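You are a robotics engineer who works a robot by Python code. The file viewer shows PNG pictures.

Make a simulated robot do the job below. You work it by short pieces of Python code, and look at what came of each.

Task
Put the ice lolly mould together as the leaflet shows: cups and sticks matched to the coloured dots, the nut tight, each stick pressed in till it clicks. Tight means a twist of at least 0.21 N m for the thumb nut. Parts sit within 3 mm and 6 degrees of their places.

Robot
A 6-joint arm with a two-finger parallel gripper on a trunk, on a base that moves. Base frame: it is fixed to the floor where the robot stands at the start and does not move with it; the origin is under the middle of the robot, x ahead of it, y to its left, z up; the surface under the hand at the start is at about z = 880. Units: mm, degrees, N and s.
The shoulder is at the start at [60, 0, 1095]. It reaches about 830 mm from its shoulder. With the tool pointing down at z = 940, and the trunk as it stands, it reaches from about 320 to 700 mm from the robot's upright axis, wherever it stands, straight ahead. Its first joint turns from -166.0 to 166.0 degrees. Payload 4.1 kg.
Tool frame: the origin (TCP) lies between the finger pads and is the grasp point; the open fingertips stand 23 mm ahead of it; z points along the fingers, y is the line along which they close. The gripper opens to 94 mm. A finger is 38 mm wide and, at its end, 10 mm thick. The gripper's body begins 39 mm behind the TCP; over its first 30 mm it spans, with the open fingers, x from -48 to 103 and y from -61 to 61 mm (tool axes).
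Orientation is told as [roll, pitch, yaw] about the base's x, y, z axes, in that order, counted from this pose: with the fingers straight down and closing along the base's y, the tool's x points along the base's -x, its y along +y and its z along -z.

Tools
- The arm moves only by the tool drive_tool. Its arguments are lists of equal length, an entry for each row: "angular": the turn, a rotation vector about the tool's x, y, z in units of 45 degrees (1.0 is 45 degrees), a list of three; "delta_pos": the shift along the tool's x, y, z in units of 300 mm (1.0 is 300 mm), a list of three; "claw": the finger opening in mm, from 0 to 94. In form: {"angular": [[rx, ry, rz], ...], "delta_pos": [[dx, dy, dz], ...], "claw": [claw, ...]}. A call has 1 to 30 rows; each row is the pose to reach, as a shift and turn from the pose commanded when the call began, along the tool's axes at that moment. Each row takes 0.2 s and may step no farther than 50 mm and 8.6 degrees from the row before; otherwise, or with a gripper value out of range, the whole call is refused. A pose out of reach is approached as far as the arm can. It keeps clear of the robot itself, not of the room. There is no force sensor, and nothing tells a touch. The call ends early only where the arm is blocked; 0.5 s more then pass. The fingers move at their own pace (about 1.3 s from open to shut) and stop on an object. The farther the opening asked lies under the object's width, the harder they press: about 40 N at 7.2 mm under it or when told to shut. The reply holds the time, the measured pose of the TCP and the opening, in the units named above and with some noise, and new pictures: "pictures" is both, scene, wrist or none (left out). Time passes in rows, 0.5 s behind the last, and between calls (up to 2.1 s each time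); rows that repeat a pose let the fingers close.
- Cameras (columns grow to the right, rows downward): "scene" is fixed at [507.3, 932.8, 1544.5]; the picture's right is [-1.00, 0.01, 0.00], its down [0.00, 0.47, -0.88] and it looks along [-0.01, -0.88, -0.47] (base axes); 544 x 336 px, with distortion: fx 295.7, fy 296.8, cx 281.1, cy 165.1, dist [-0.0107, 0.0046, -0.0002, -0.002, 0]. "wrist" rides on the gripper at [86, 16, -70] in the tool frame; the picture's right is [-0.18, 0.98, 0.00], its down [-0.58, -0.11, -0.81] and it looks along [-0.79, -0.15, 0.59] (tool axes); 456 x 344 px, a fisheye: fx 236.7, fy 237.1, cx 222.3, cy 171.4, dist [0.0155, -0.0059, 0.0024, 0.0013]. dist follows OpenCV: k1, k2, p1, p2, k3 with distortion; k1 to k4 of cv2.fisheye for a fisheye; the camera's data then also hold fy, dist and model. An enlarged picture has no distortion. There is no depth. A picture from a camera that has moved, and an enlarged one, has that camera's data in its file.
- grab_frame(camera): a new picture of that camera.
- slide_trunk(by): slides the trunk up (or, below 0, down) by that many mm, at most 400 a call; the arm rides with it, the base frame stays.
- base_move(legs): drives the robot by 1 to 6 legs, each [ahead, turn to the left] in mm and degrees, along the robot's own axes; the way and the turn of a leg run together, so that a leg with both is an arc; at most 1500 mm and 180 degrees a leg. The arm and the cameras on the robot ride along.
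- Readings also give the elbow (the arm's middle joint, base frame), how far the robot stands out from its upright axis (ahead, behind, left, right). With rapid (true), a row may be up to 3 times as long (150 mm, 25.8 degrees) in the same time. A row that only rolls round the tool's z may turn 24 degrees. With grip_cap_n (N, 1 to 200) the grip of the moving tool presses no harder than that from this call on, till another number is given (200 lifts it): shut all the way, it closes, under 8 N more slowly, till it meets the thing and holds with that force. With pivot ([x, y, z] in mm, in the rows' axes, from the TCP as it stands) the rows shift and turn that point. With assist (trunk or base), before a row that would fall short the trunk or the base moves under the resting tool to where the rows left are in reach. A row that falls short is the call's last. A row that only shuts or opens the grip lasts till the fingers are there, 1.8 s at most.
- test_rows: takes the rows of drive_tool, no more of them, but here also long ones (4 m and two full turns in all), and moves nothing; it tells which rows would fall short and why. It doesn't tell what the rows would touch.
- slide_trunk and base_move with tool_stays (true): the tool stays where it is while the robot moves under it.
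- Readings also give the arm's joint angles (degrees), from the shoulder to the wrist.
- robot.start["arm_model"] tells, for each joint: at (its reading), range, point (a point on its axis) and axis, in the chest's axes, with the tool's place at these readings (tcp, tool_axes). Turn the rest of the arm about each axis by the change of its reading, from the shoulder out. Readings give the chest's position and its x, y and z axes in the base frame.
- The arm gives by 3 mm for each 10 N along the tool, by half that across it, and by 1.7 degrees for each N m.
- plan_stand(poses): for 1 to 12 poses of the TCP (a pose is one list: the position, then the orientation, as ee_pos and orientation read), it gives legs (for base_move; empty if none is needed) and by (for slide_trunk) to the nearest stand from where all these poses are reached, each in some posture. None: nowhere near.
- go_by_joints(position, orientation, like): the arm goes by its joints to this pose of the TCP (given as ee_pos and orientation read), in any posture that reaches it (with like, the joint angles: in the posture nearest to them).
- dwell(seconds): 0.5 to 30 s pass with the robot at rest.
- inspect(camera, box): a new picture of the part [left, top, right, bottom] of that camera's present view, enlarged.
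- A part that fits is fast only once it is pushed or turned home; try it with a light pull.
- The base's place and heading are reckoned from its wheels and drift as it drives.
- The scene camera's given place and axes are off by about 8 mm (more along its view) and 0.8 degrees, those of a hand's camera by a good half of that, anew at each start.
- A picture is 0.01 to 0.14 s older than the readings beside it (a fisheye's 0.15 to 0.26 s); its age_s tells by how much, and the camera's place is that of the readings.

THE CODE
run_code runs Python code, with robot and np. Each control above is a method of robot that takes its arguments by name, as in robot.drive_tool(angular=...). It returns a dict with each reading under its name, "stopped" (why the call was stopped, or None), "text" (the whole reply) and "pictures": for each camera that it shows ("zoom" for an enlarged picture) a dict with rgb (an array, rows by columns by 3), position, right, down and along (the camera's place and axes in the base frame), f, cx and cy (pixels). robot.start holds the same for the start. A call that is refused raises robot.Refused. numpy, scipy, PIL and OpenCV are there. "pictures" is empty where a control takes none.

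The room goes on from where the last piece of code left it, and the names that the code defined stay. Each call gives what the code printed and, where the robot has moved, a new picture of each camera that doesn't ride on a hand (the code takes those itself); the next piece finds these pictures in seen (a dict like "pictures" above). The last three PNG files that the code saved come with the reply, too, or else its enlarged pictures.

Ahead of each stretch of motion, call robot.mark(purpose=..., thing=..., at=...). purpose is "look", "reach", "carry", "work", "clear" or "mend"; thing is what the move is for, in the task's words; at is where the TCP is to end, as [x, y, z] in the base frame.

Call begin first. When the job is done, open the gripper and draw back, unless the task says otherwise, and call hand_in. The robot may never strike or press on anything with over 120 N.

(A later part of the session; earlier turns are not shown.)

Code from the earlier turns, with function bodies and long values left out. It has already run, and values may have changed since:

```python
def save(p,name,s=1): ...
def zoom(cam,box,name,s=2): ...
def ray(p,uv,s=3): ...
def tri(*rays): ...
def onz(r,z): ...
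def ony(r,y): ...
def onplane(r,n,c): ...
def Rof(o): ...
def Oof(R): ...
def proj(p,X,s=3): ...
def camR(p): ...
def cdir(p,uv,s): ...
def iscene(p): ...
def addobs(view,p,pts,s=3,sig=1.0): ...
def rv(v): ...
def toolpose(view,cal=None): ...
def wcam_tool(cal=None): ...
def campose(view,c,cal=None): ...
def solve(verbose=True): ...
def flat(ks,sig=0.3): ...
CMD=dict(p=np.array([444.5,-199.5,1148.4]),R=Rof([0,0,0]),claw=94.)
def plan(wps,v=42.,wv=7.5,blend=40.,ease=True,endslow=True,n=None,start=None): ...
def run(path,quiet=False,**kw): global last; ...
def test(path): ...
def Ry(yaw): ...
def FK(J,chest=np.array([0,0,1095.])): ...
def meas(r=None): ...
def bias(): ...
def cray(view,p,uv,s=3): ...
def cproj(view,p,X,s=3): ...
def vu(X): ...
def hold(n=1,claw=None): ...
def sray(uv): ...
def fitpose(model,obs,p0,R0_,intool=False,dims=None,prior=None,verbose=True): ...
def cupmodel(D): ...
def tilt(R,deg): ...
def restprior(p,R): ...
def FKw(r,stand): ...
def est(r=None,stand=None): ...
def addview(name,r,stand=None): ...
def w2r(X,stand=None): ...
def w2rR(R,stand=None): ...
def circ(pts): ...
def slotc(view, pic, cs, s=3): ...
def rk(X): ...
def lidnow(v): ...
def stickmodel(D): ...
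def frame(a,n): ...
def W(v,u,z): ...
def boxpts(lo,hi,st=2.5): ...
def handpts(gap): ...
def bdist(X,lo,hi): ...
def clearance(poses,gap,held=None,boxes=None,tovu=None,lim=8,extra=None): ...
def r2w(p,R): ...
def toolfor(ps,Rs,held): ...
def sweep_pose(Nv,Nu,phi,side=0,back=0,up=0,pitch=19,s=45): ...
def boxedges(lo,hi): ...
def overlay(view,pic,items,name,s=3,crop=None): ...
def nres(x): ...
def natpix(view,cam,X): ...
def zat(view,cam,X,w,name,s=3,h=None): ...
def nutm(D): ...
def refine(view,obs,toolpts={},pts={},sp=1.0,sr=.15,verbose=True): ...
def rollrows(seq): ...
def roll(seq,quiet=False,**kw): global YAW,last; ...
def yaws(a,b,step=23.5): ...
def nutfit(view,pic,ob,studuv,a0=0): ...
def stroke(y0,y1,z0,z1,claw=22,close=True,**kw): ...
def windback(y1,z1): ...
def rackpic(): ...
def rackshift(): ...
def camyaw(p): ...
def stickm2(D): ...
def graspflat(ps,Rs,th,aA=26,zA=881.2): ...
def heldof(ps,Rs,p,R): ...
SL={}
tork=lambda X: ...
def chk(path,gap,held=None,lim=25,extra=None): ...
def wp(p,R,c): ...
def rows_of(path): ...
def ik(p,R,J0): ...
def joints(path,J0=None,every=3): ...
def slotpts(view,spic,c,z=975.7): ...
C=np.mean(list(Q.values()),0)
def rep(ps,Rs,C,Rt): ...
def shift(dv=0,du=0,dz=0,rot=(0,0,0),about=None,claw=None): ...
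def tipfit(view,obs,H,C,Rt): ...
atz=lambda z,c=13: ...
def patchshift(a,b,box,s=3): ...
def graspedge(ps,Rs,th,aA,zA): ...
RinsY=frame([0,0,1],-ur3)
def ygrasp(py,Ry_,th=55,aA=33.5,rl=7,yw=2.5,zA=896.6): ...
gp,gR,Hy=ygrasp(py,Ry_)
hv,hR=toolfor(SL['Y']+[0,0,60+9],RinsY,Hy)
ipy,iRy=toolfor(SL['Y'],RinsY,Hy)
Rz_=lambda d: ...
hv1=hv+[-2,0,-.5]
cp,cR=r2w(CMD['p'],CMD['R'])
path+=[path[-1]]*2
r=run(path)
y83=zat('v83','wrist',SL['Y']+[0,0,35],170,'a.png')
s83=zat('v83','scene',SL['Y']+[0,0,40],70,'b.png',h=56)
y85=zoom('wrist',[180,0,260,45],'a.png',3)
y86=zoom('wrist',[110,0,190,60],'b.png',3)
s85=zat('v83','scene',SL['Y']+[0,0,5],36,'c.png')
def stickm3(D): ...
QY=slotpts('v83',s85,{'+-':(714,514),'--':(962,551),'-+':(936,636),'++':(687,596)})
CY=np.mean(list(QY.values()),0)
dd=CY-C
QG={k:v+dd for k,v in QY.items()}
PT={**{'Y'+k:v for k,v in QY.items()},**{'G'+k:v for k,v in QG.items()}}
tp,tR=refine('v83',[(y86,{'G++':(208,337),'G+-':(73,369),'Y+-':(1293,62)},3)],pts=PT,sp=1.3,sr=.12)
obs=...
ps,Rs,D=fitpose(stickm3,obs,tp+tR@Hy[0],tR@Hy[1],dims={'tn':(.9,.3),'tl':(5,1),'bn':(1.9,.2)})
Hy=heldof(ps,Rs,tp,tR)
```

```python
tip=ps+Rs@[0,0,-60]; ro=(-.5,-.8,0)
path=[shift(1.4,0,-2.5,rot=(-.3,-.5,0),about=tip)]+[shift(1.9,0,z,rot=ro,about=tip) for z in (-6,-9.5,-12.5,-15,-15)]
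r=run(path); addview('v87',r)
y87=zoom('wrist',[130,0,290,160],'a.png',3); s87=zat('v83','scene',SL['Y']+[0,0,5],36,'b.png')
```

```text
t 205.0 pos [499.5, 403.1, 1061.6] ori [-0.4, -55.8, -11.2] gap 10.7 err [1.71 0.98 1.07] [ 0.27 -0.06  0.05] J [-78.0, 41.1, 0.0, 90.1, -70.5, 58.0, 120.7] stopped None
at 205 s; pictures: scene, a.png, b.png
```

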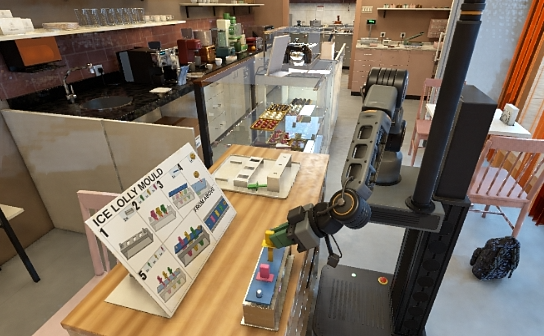

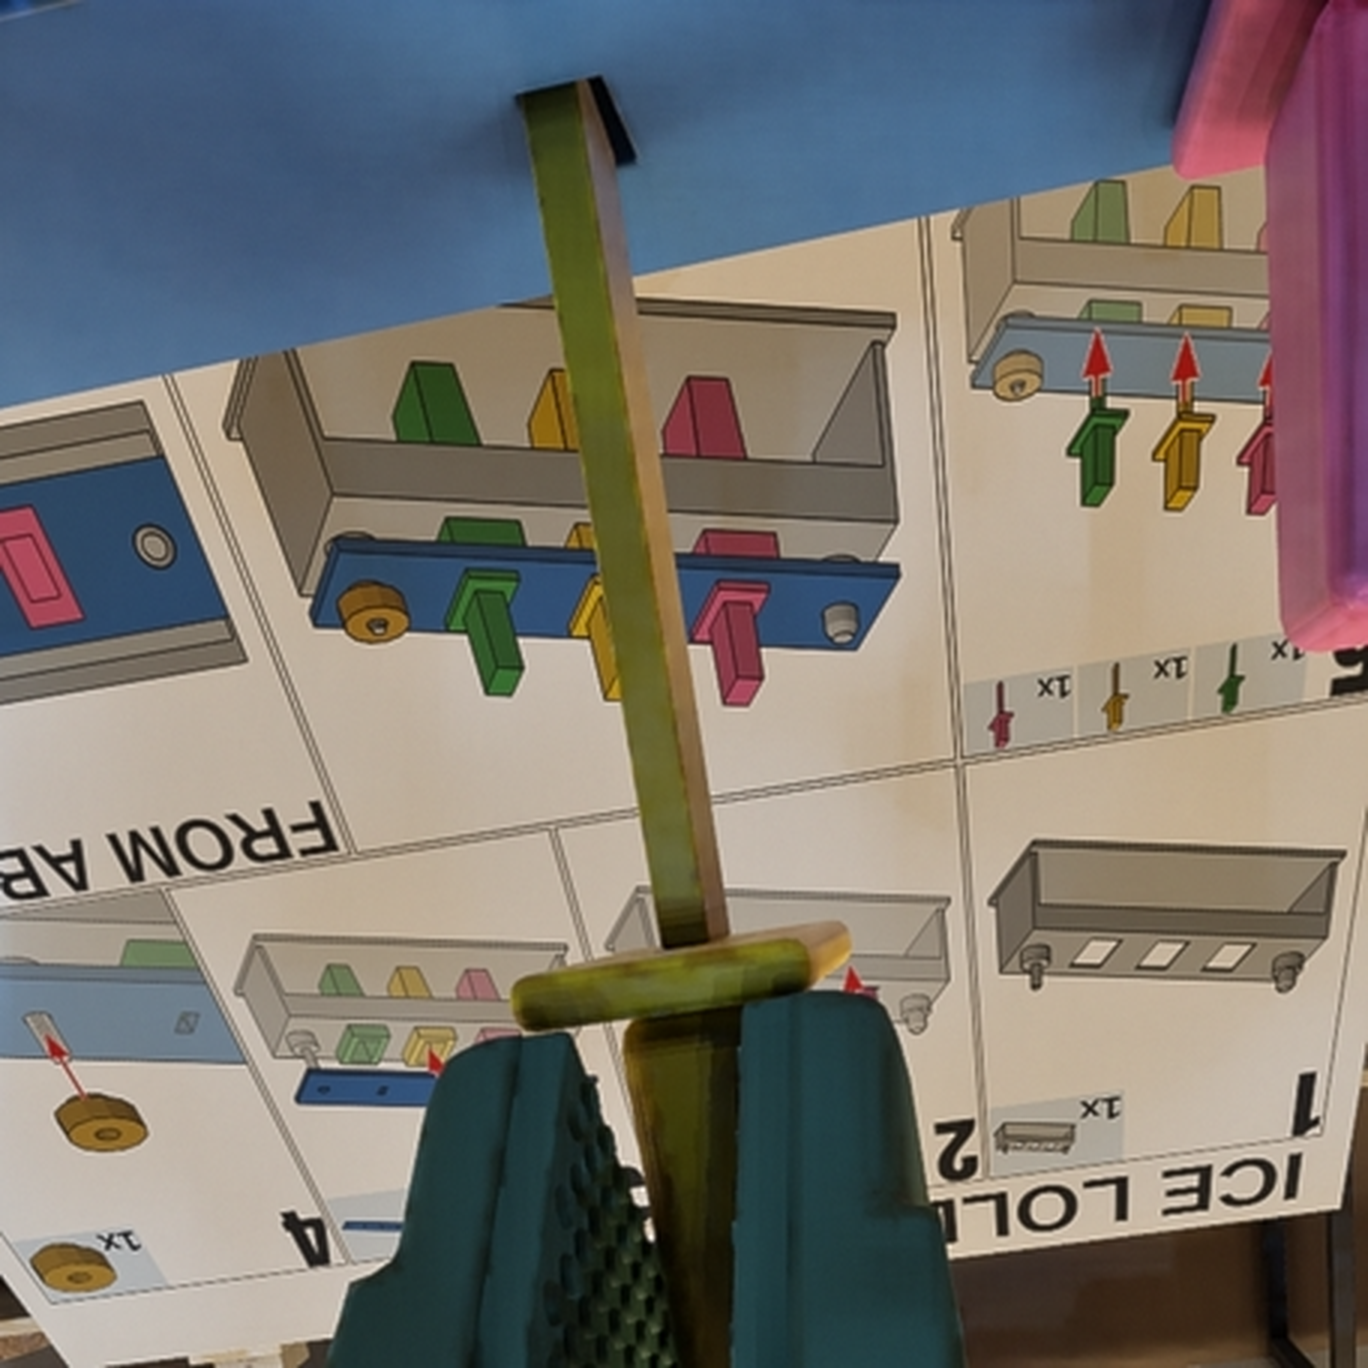

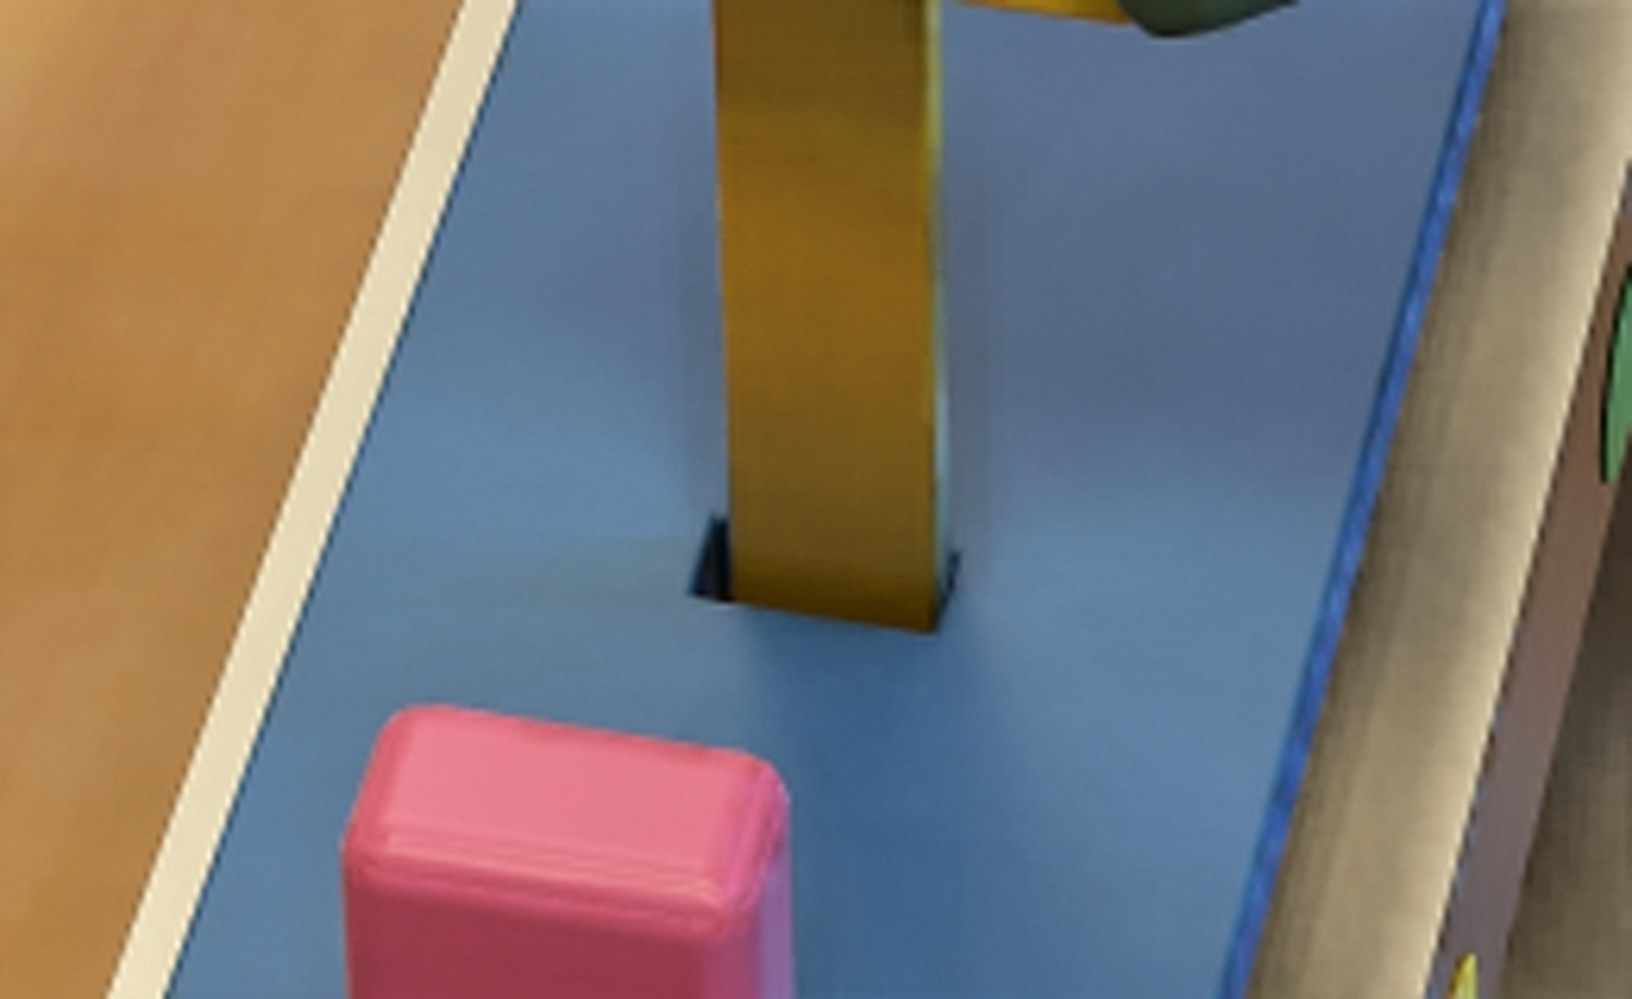

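```python
path=plan([shift(.7,.4,-10),shift(.7,.4,-51.5)],v=11,blend=3); path+=[path[-1]]*2
r=run(path); addview('v88',r); print(toolpose('v88')[0]-ipy)
y88=zoom('wrist',[150,70,290,210],'a.png',3); s88=zat('v83','scene',SL['Y']+[0,0,15],50,'b.png')
```

```text
t 206.9 pos [498.9, 403.0, 1011.5] ori [-0.7, -55.9, -11.1] gap 10.7 err [0.34 0.63 2.47] [ 0.08 -0.12 -0.1 ] J [-78.0, 46.9, 0.0, 89.9, -74.0, 56.3, 127.0] stopped None
[-0.06  1.06  4.29]
at 207 s; pictures: scene, a.png, b.png
```

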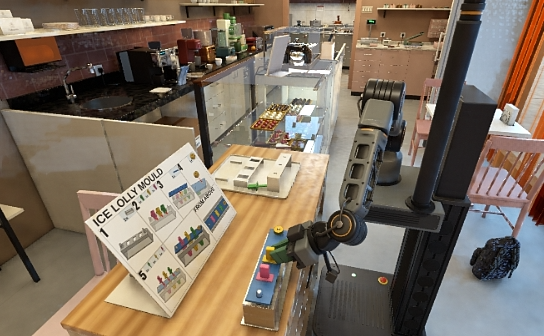

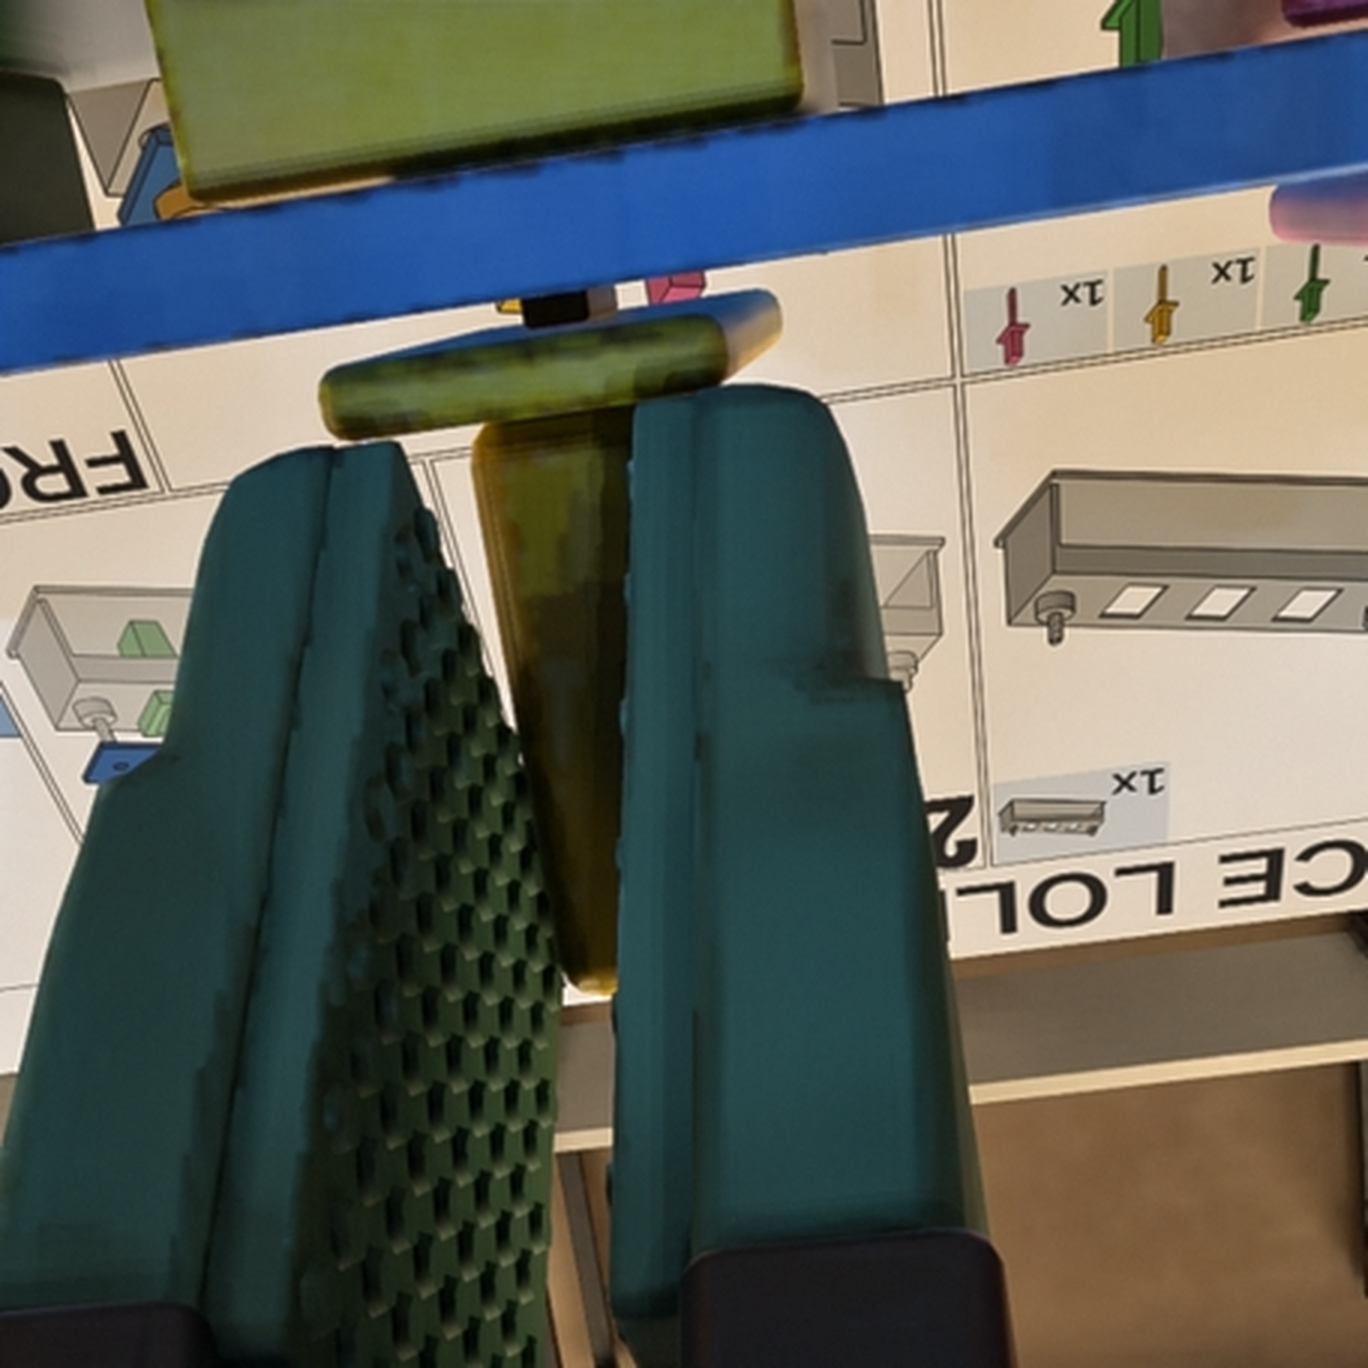

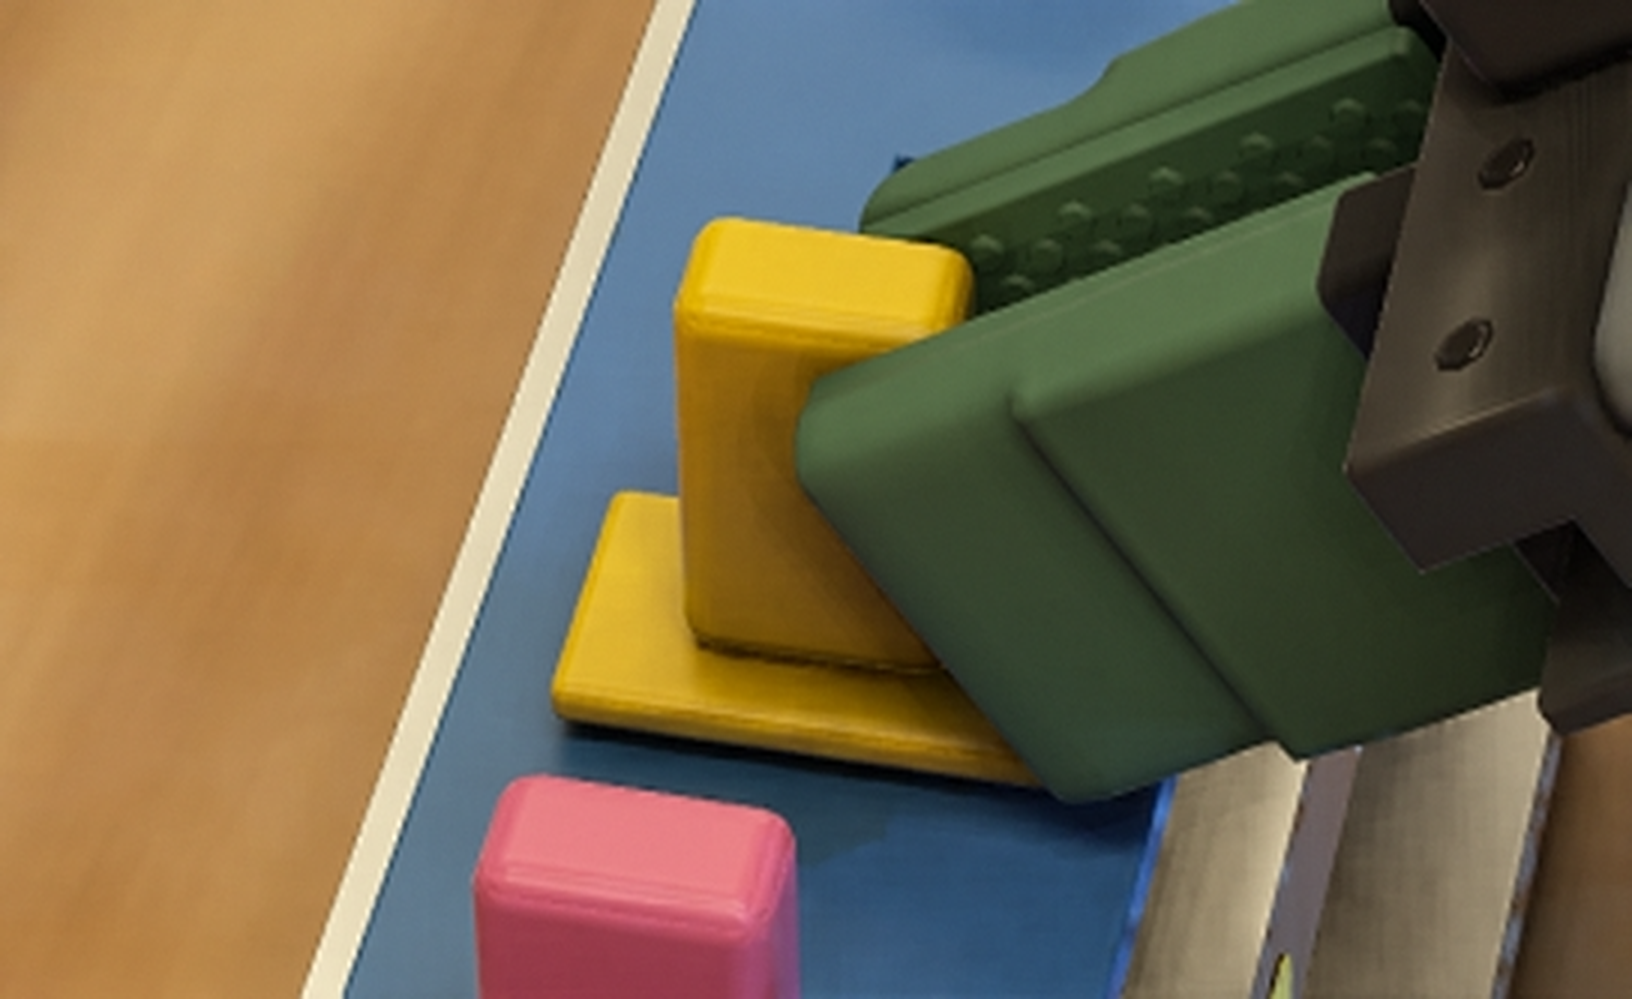

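```python
Z0=CMD['p'].copy(); Rc=CMD['R']; atz=lambda z,c=4:(Z0+[0,0,z],Rc,c)
robot.mark(purpose='work',thing='yellow stick',at=(Z0+[0,0,-7.3]).tolist())
r=run([atz(z) for z in (-2,-4.2,-6,-7.3,-7.3,-7.3)]); addview('v89',r); print(toolpose('v89')[0]-ipy)
y89=zoom('wrist',[150,70,290,210],'a.png',3); s89=zat('v83','scene',SL['Y']+[0,0,15],50,'b.png'); print(patchshift(s88,s89,(670,215,860,340)))
```

```text
t 208.2 pos [501.2, 403.7, 1008.2] ori [-0.3, -56.2, -11.2] gap 10.7 err [2.64 1.33 6.47] [ 0.25 -0.46  0.13] J [-78.0, 47.5, 0.0, 89.4, -74.4, 56.4, 127.3] stopped None
[1.61 2.23 1.57]
(-10.5, 23.2, 1.0)
at 208 s; pictures: scene, a.png, b.png
```

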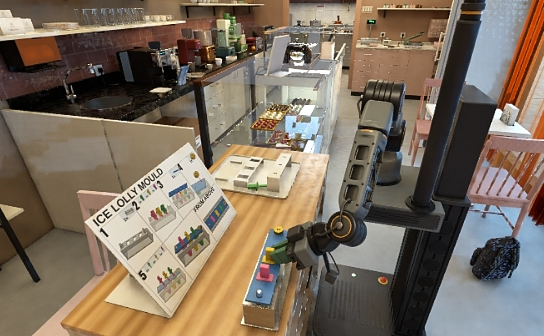

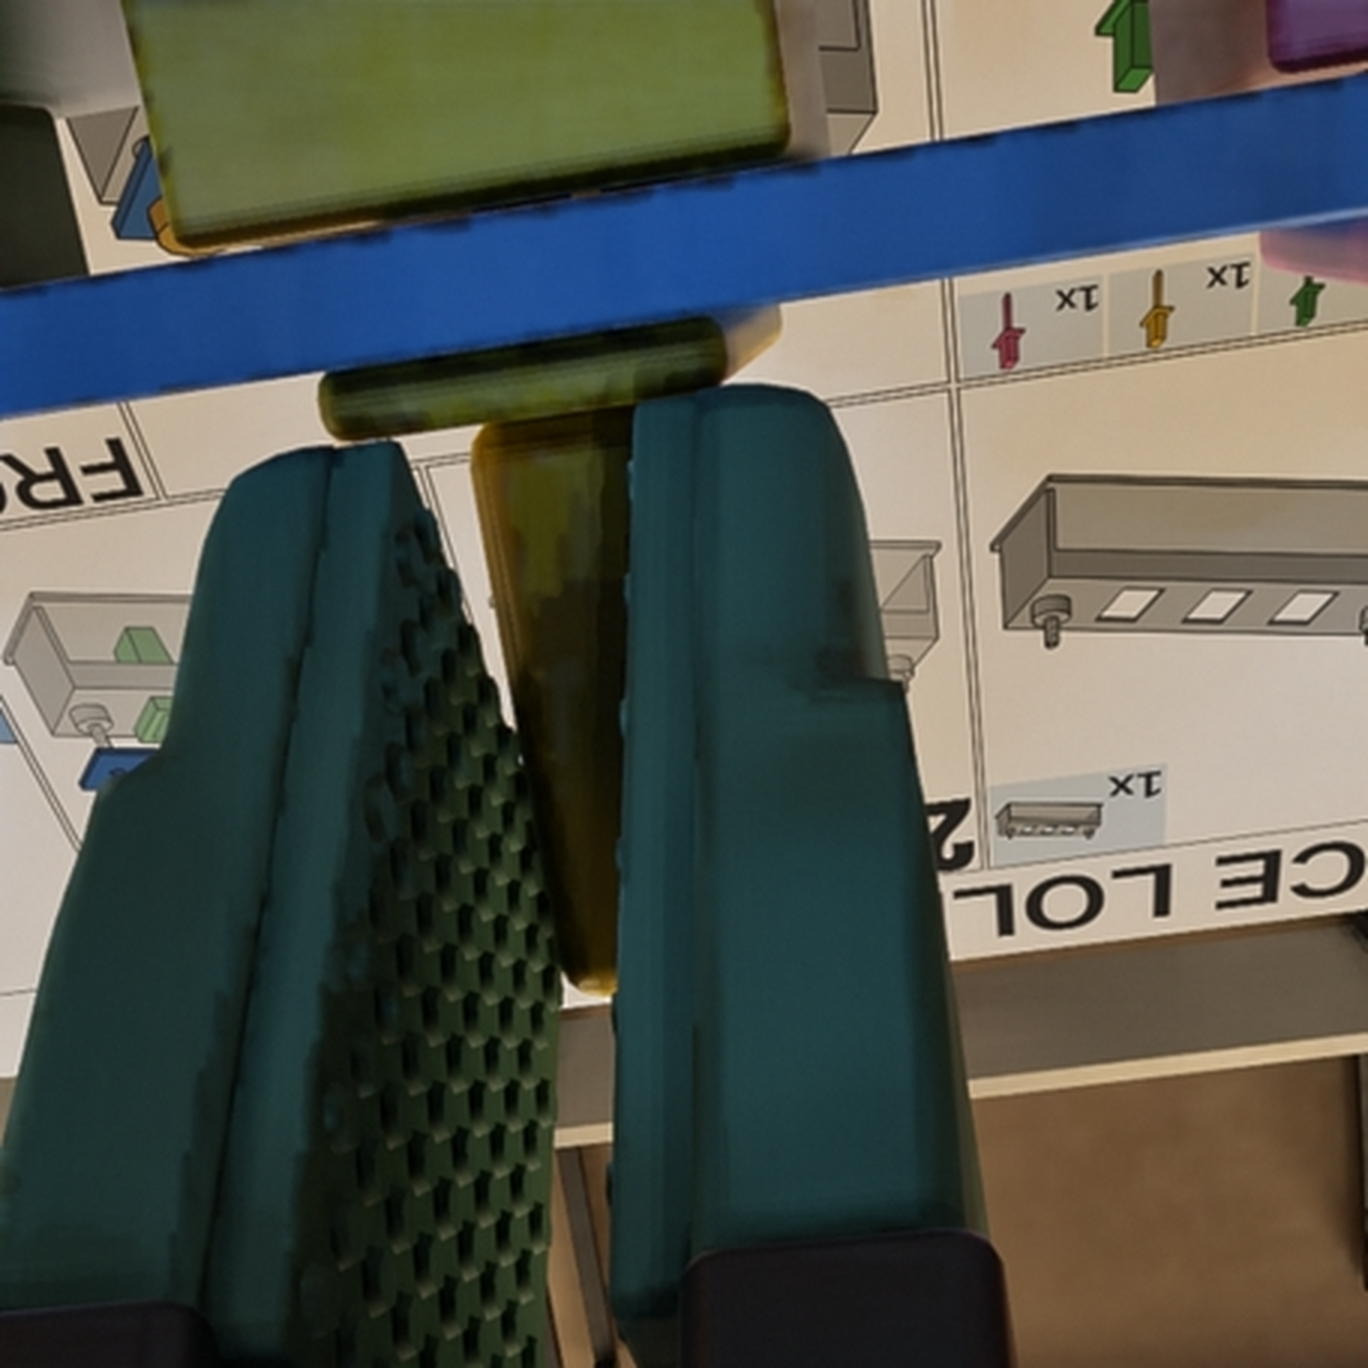

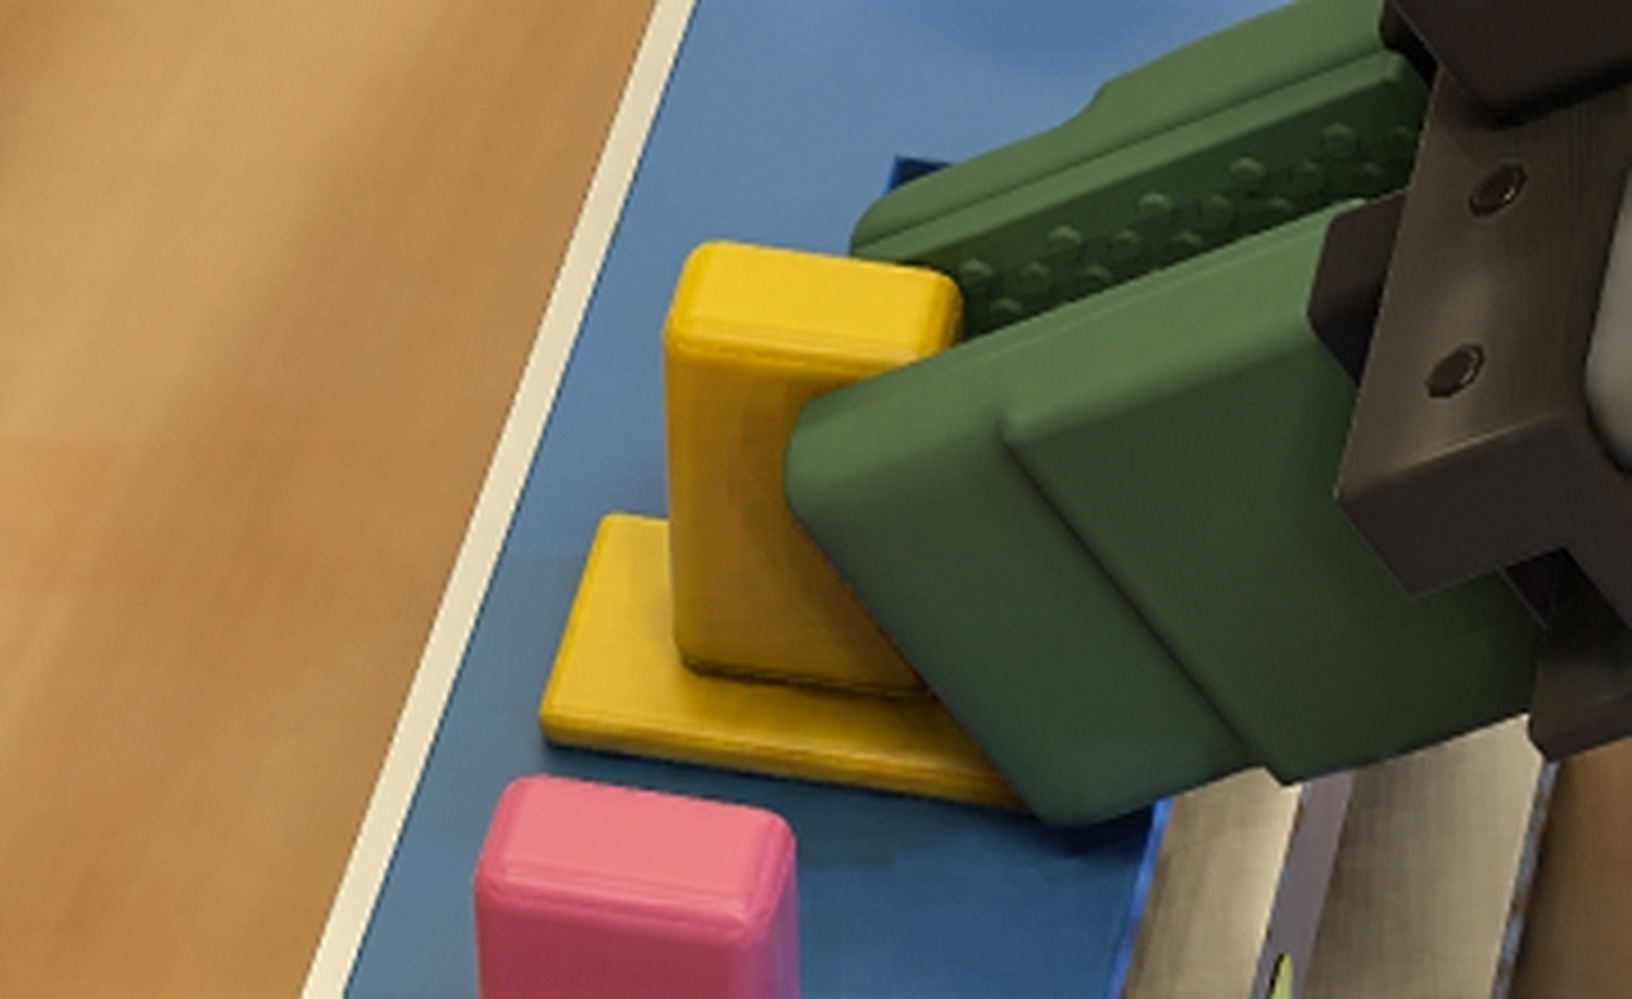

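```python
r=run([atz(z) for z in (-4.5,-2.3,-1.3,-1.3)]); print(est()[0]); s90=zat('v83','scene',SL['Y']+[0,0,15],50,'a.png'); sh=patchshift(s89,s90,(660,235,850,360)); print(sh)
if abs(sh[1])<4:
    robot.mark(purpose='clear',thing='yellow stick',at=CMD['p'].tolist())
    r=run(hold(1,28)); print(est()[0]); addview('v91',r); s91=zat('v83','scene',SL['Y']+[0,0,15],50,'b.png'); print('stick',patchshift(s89,s91,(660,235,800,360)),'hand',patchshift(s90,s91,(1410,150,1540,420)))
    y91=zoom('wrist',[150,70,290,210],'c.png',3)
```

```text
t 209.1 pos [501.3, 403.7, 1008.3] ori [-0.4, -55.8, -11.0] gap 10.7 err [2.74 1.33 0.57] [ 0.27 -0.06  0.25] J [-77.9, 47.3, 0.0, 89.6, -74.2, 56.3, 127.2] stopped None
[ 500.73  402.98 1009.3 ]
(-1.5, 0.0, 1.0)
t 210.1 pos [499.3, 401.5, 1008.3] ori [-0.6, -55.7, -11.0] gap 27.9 err [ 0.74 -0.87  0.57] [0.18 0.06 0.08] J [-77.9, 47.1, 0.0, 89.9, -74.0, 56.1, 127.1] stopped None
[ 499.36  401.61 1009.14]
stick (-1.5, 0.0, 1.0) hand (14.2, -9.0, 0.98)
at 210 s; pictures: scene, a.png, b.png, c.png
```

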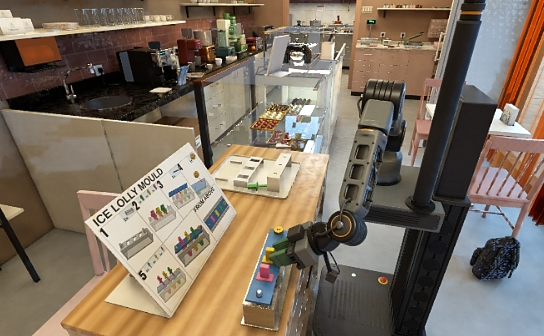

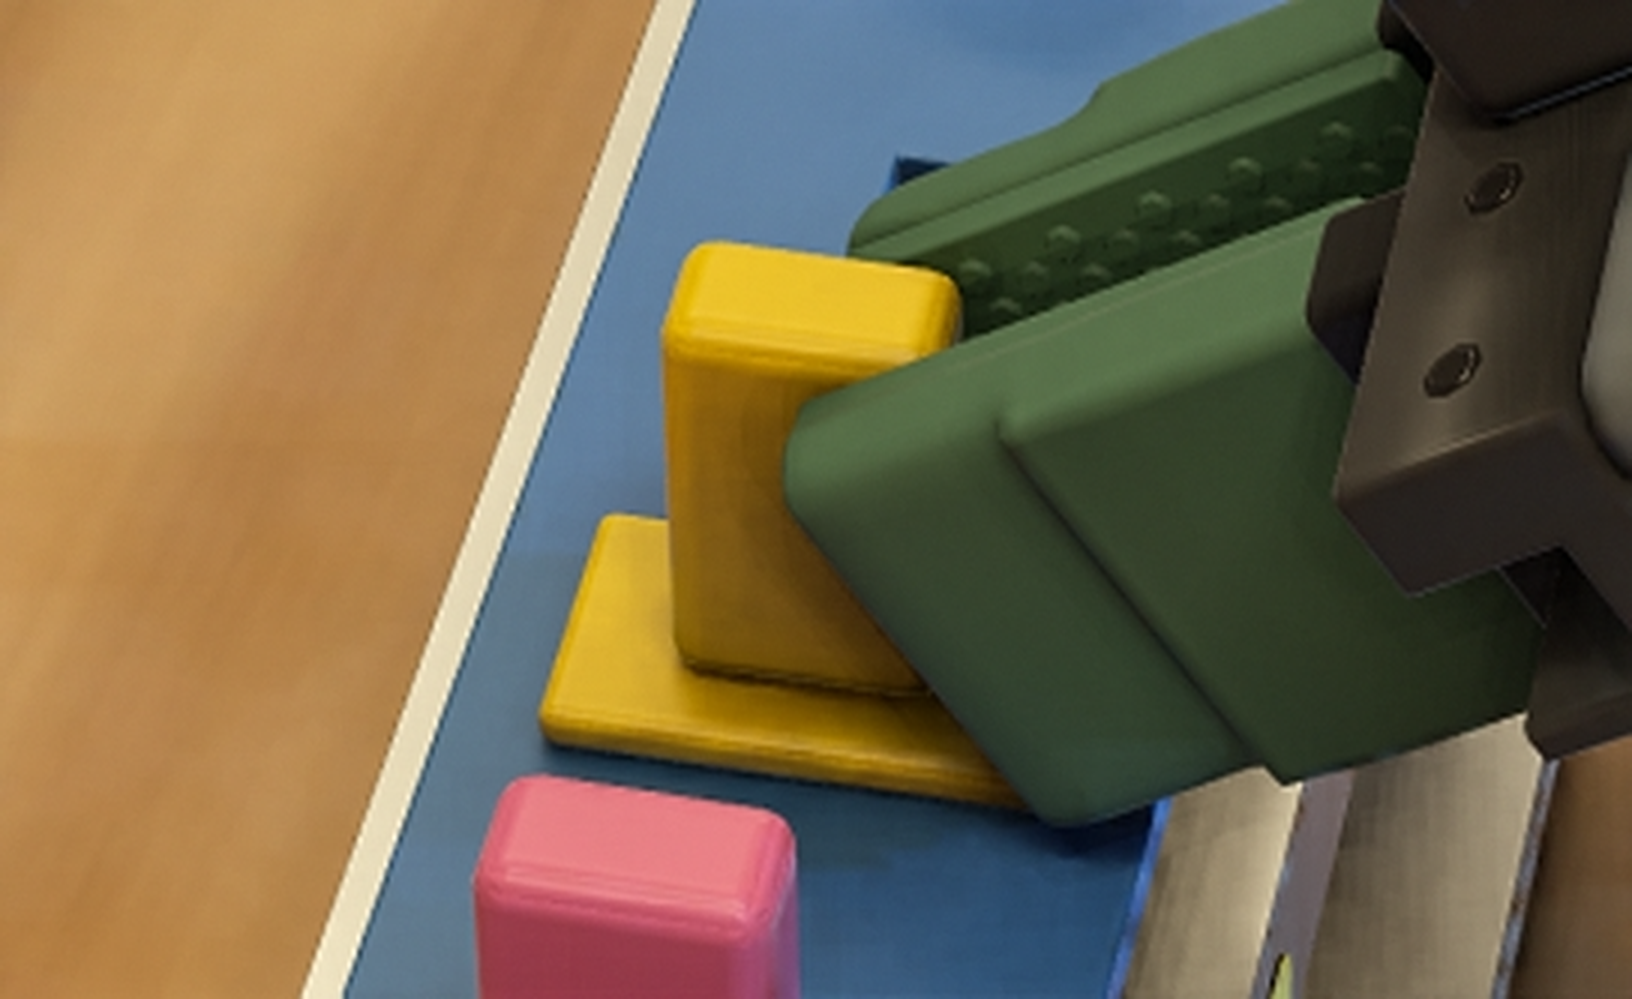

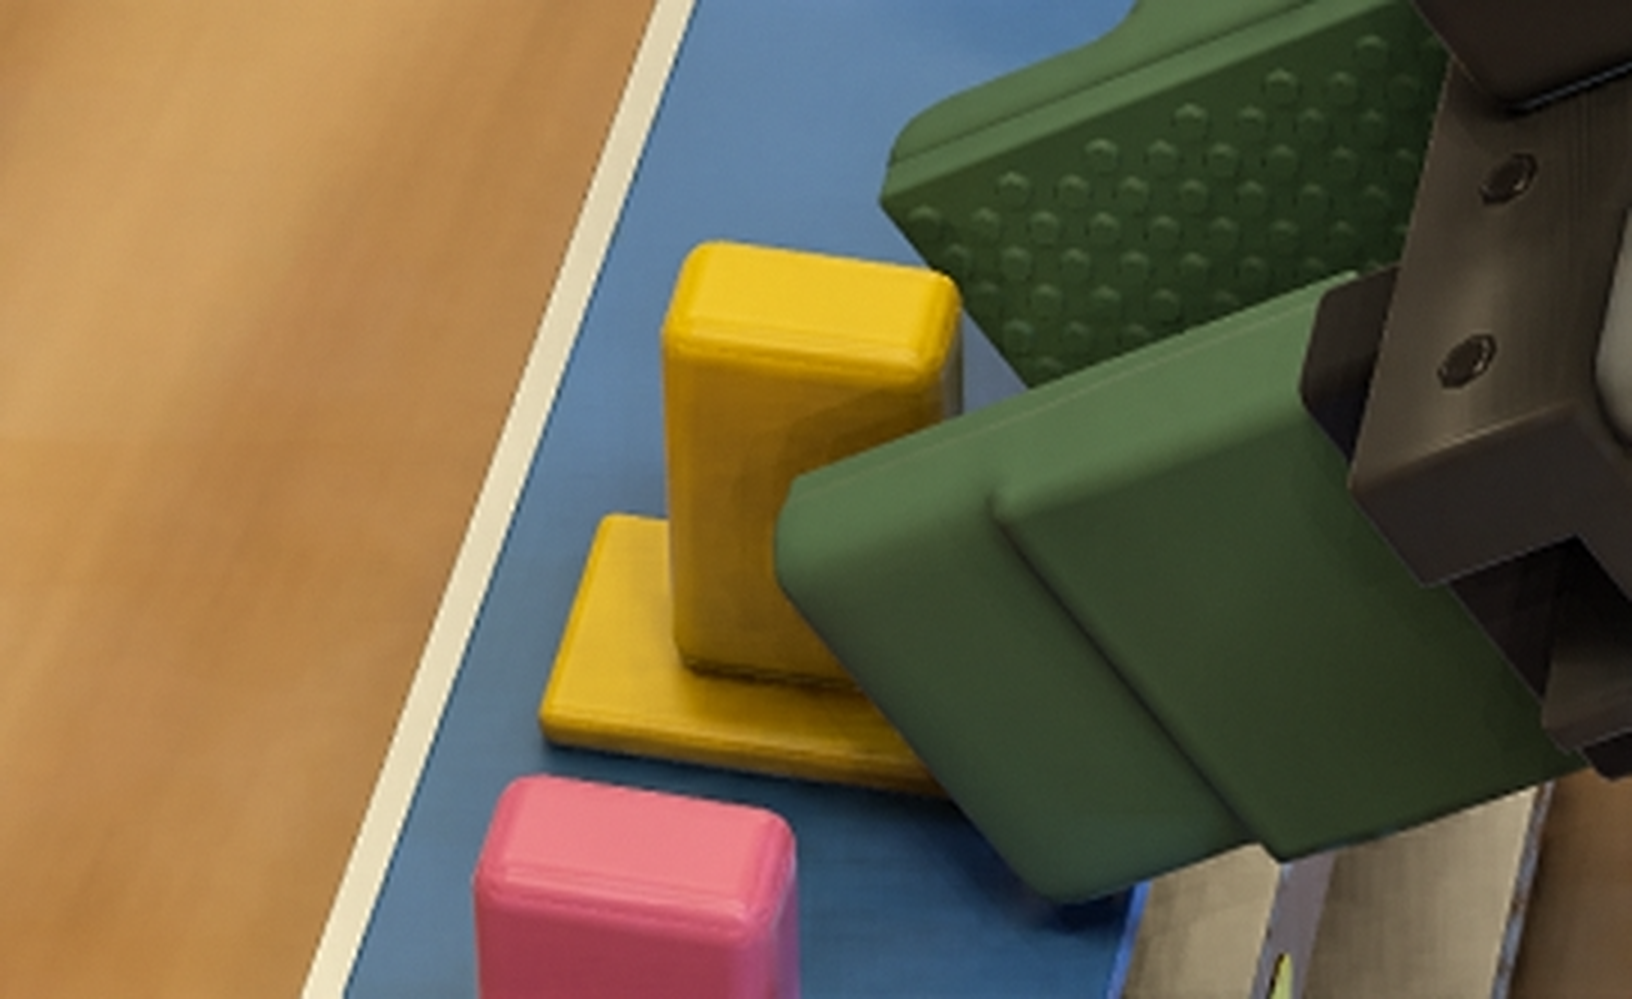

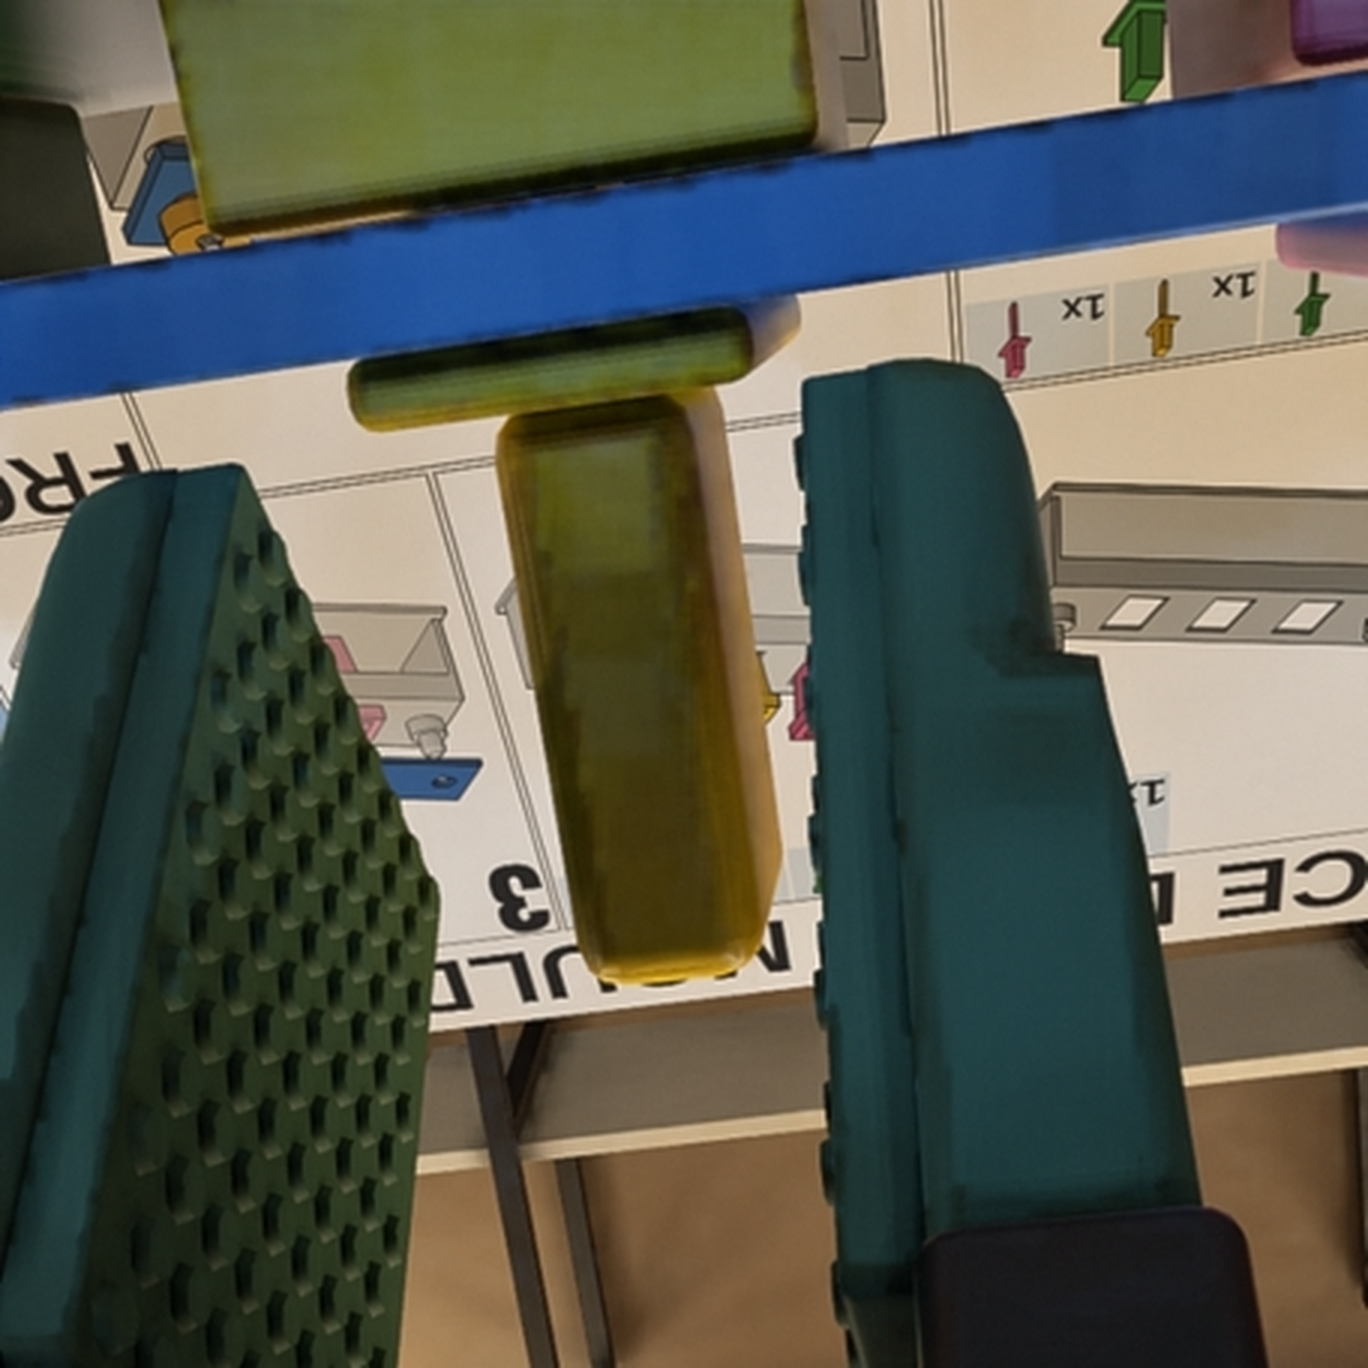

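```python
robot.mark(purpose='work',thing='yellow stick',at=(Z0+[1,.8,-.2]).tolist())
Z1=Z0+[.8,.7,0]
r=run([(Z1+[0,0,-1.3],Rc,28),(Z1+[0,0,-1.3],Rc,4),(Z1+[0,0,-.2],Rc,4),(Z1+[0,0,-.2],Rc,4),(Z1+[0,0,-.2],Rc,4)]); print(est()[0])
s92=zat('v83','scene',SL['Y']+[0,0,15],50,'a.png'); y92=zoom('wrist',[150,70,290,210],'b.png',3); sh=patchshift(s89,s92,(660,235,800,360)); print(sh)
if abs(sh[1])<4:
    robot.mark(purpose='clear',thing='yellow stick',at=CMD['p'].tolist())
    r=run(hold(1,28)); print(est()[0]); addview('v93',r); s93=zat('v83','scene',SL['Y']+[0,0,15],50,'a.png'); print('stick',patchshift(s89,s93,(660,235,800,360)),'hand',patchshift(s92,s93,(1410,150,1540,420)))
    y93=zoom('wrist',[150,70,290,210],'c.png',3); print('wrist',patchshift(y92,y93,(130,60,800,400)))
```

```text
t 211.5 pos [499.0, 405.0, 1009.7] ori [-0.6, -55.7, -11.0] gap 11.2 err [-0.36  1.93  0.87] [0.18 0.06 0.08] J [-78.0, 47.1, 0.0, 89.7, -73.9, 56.2, 126.9] stopped None
[ 499.04  403.77 1010.3 ]
(-0.8, -15.0, 1.0)
at 212 s; pictures: scene, a.png, b.png
```

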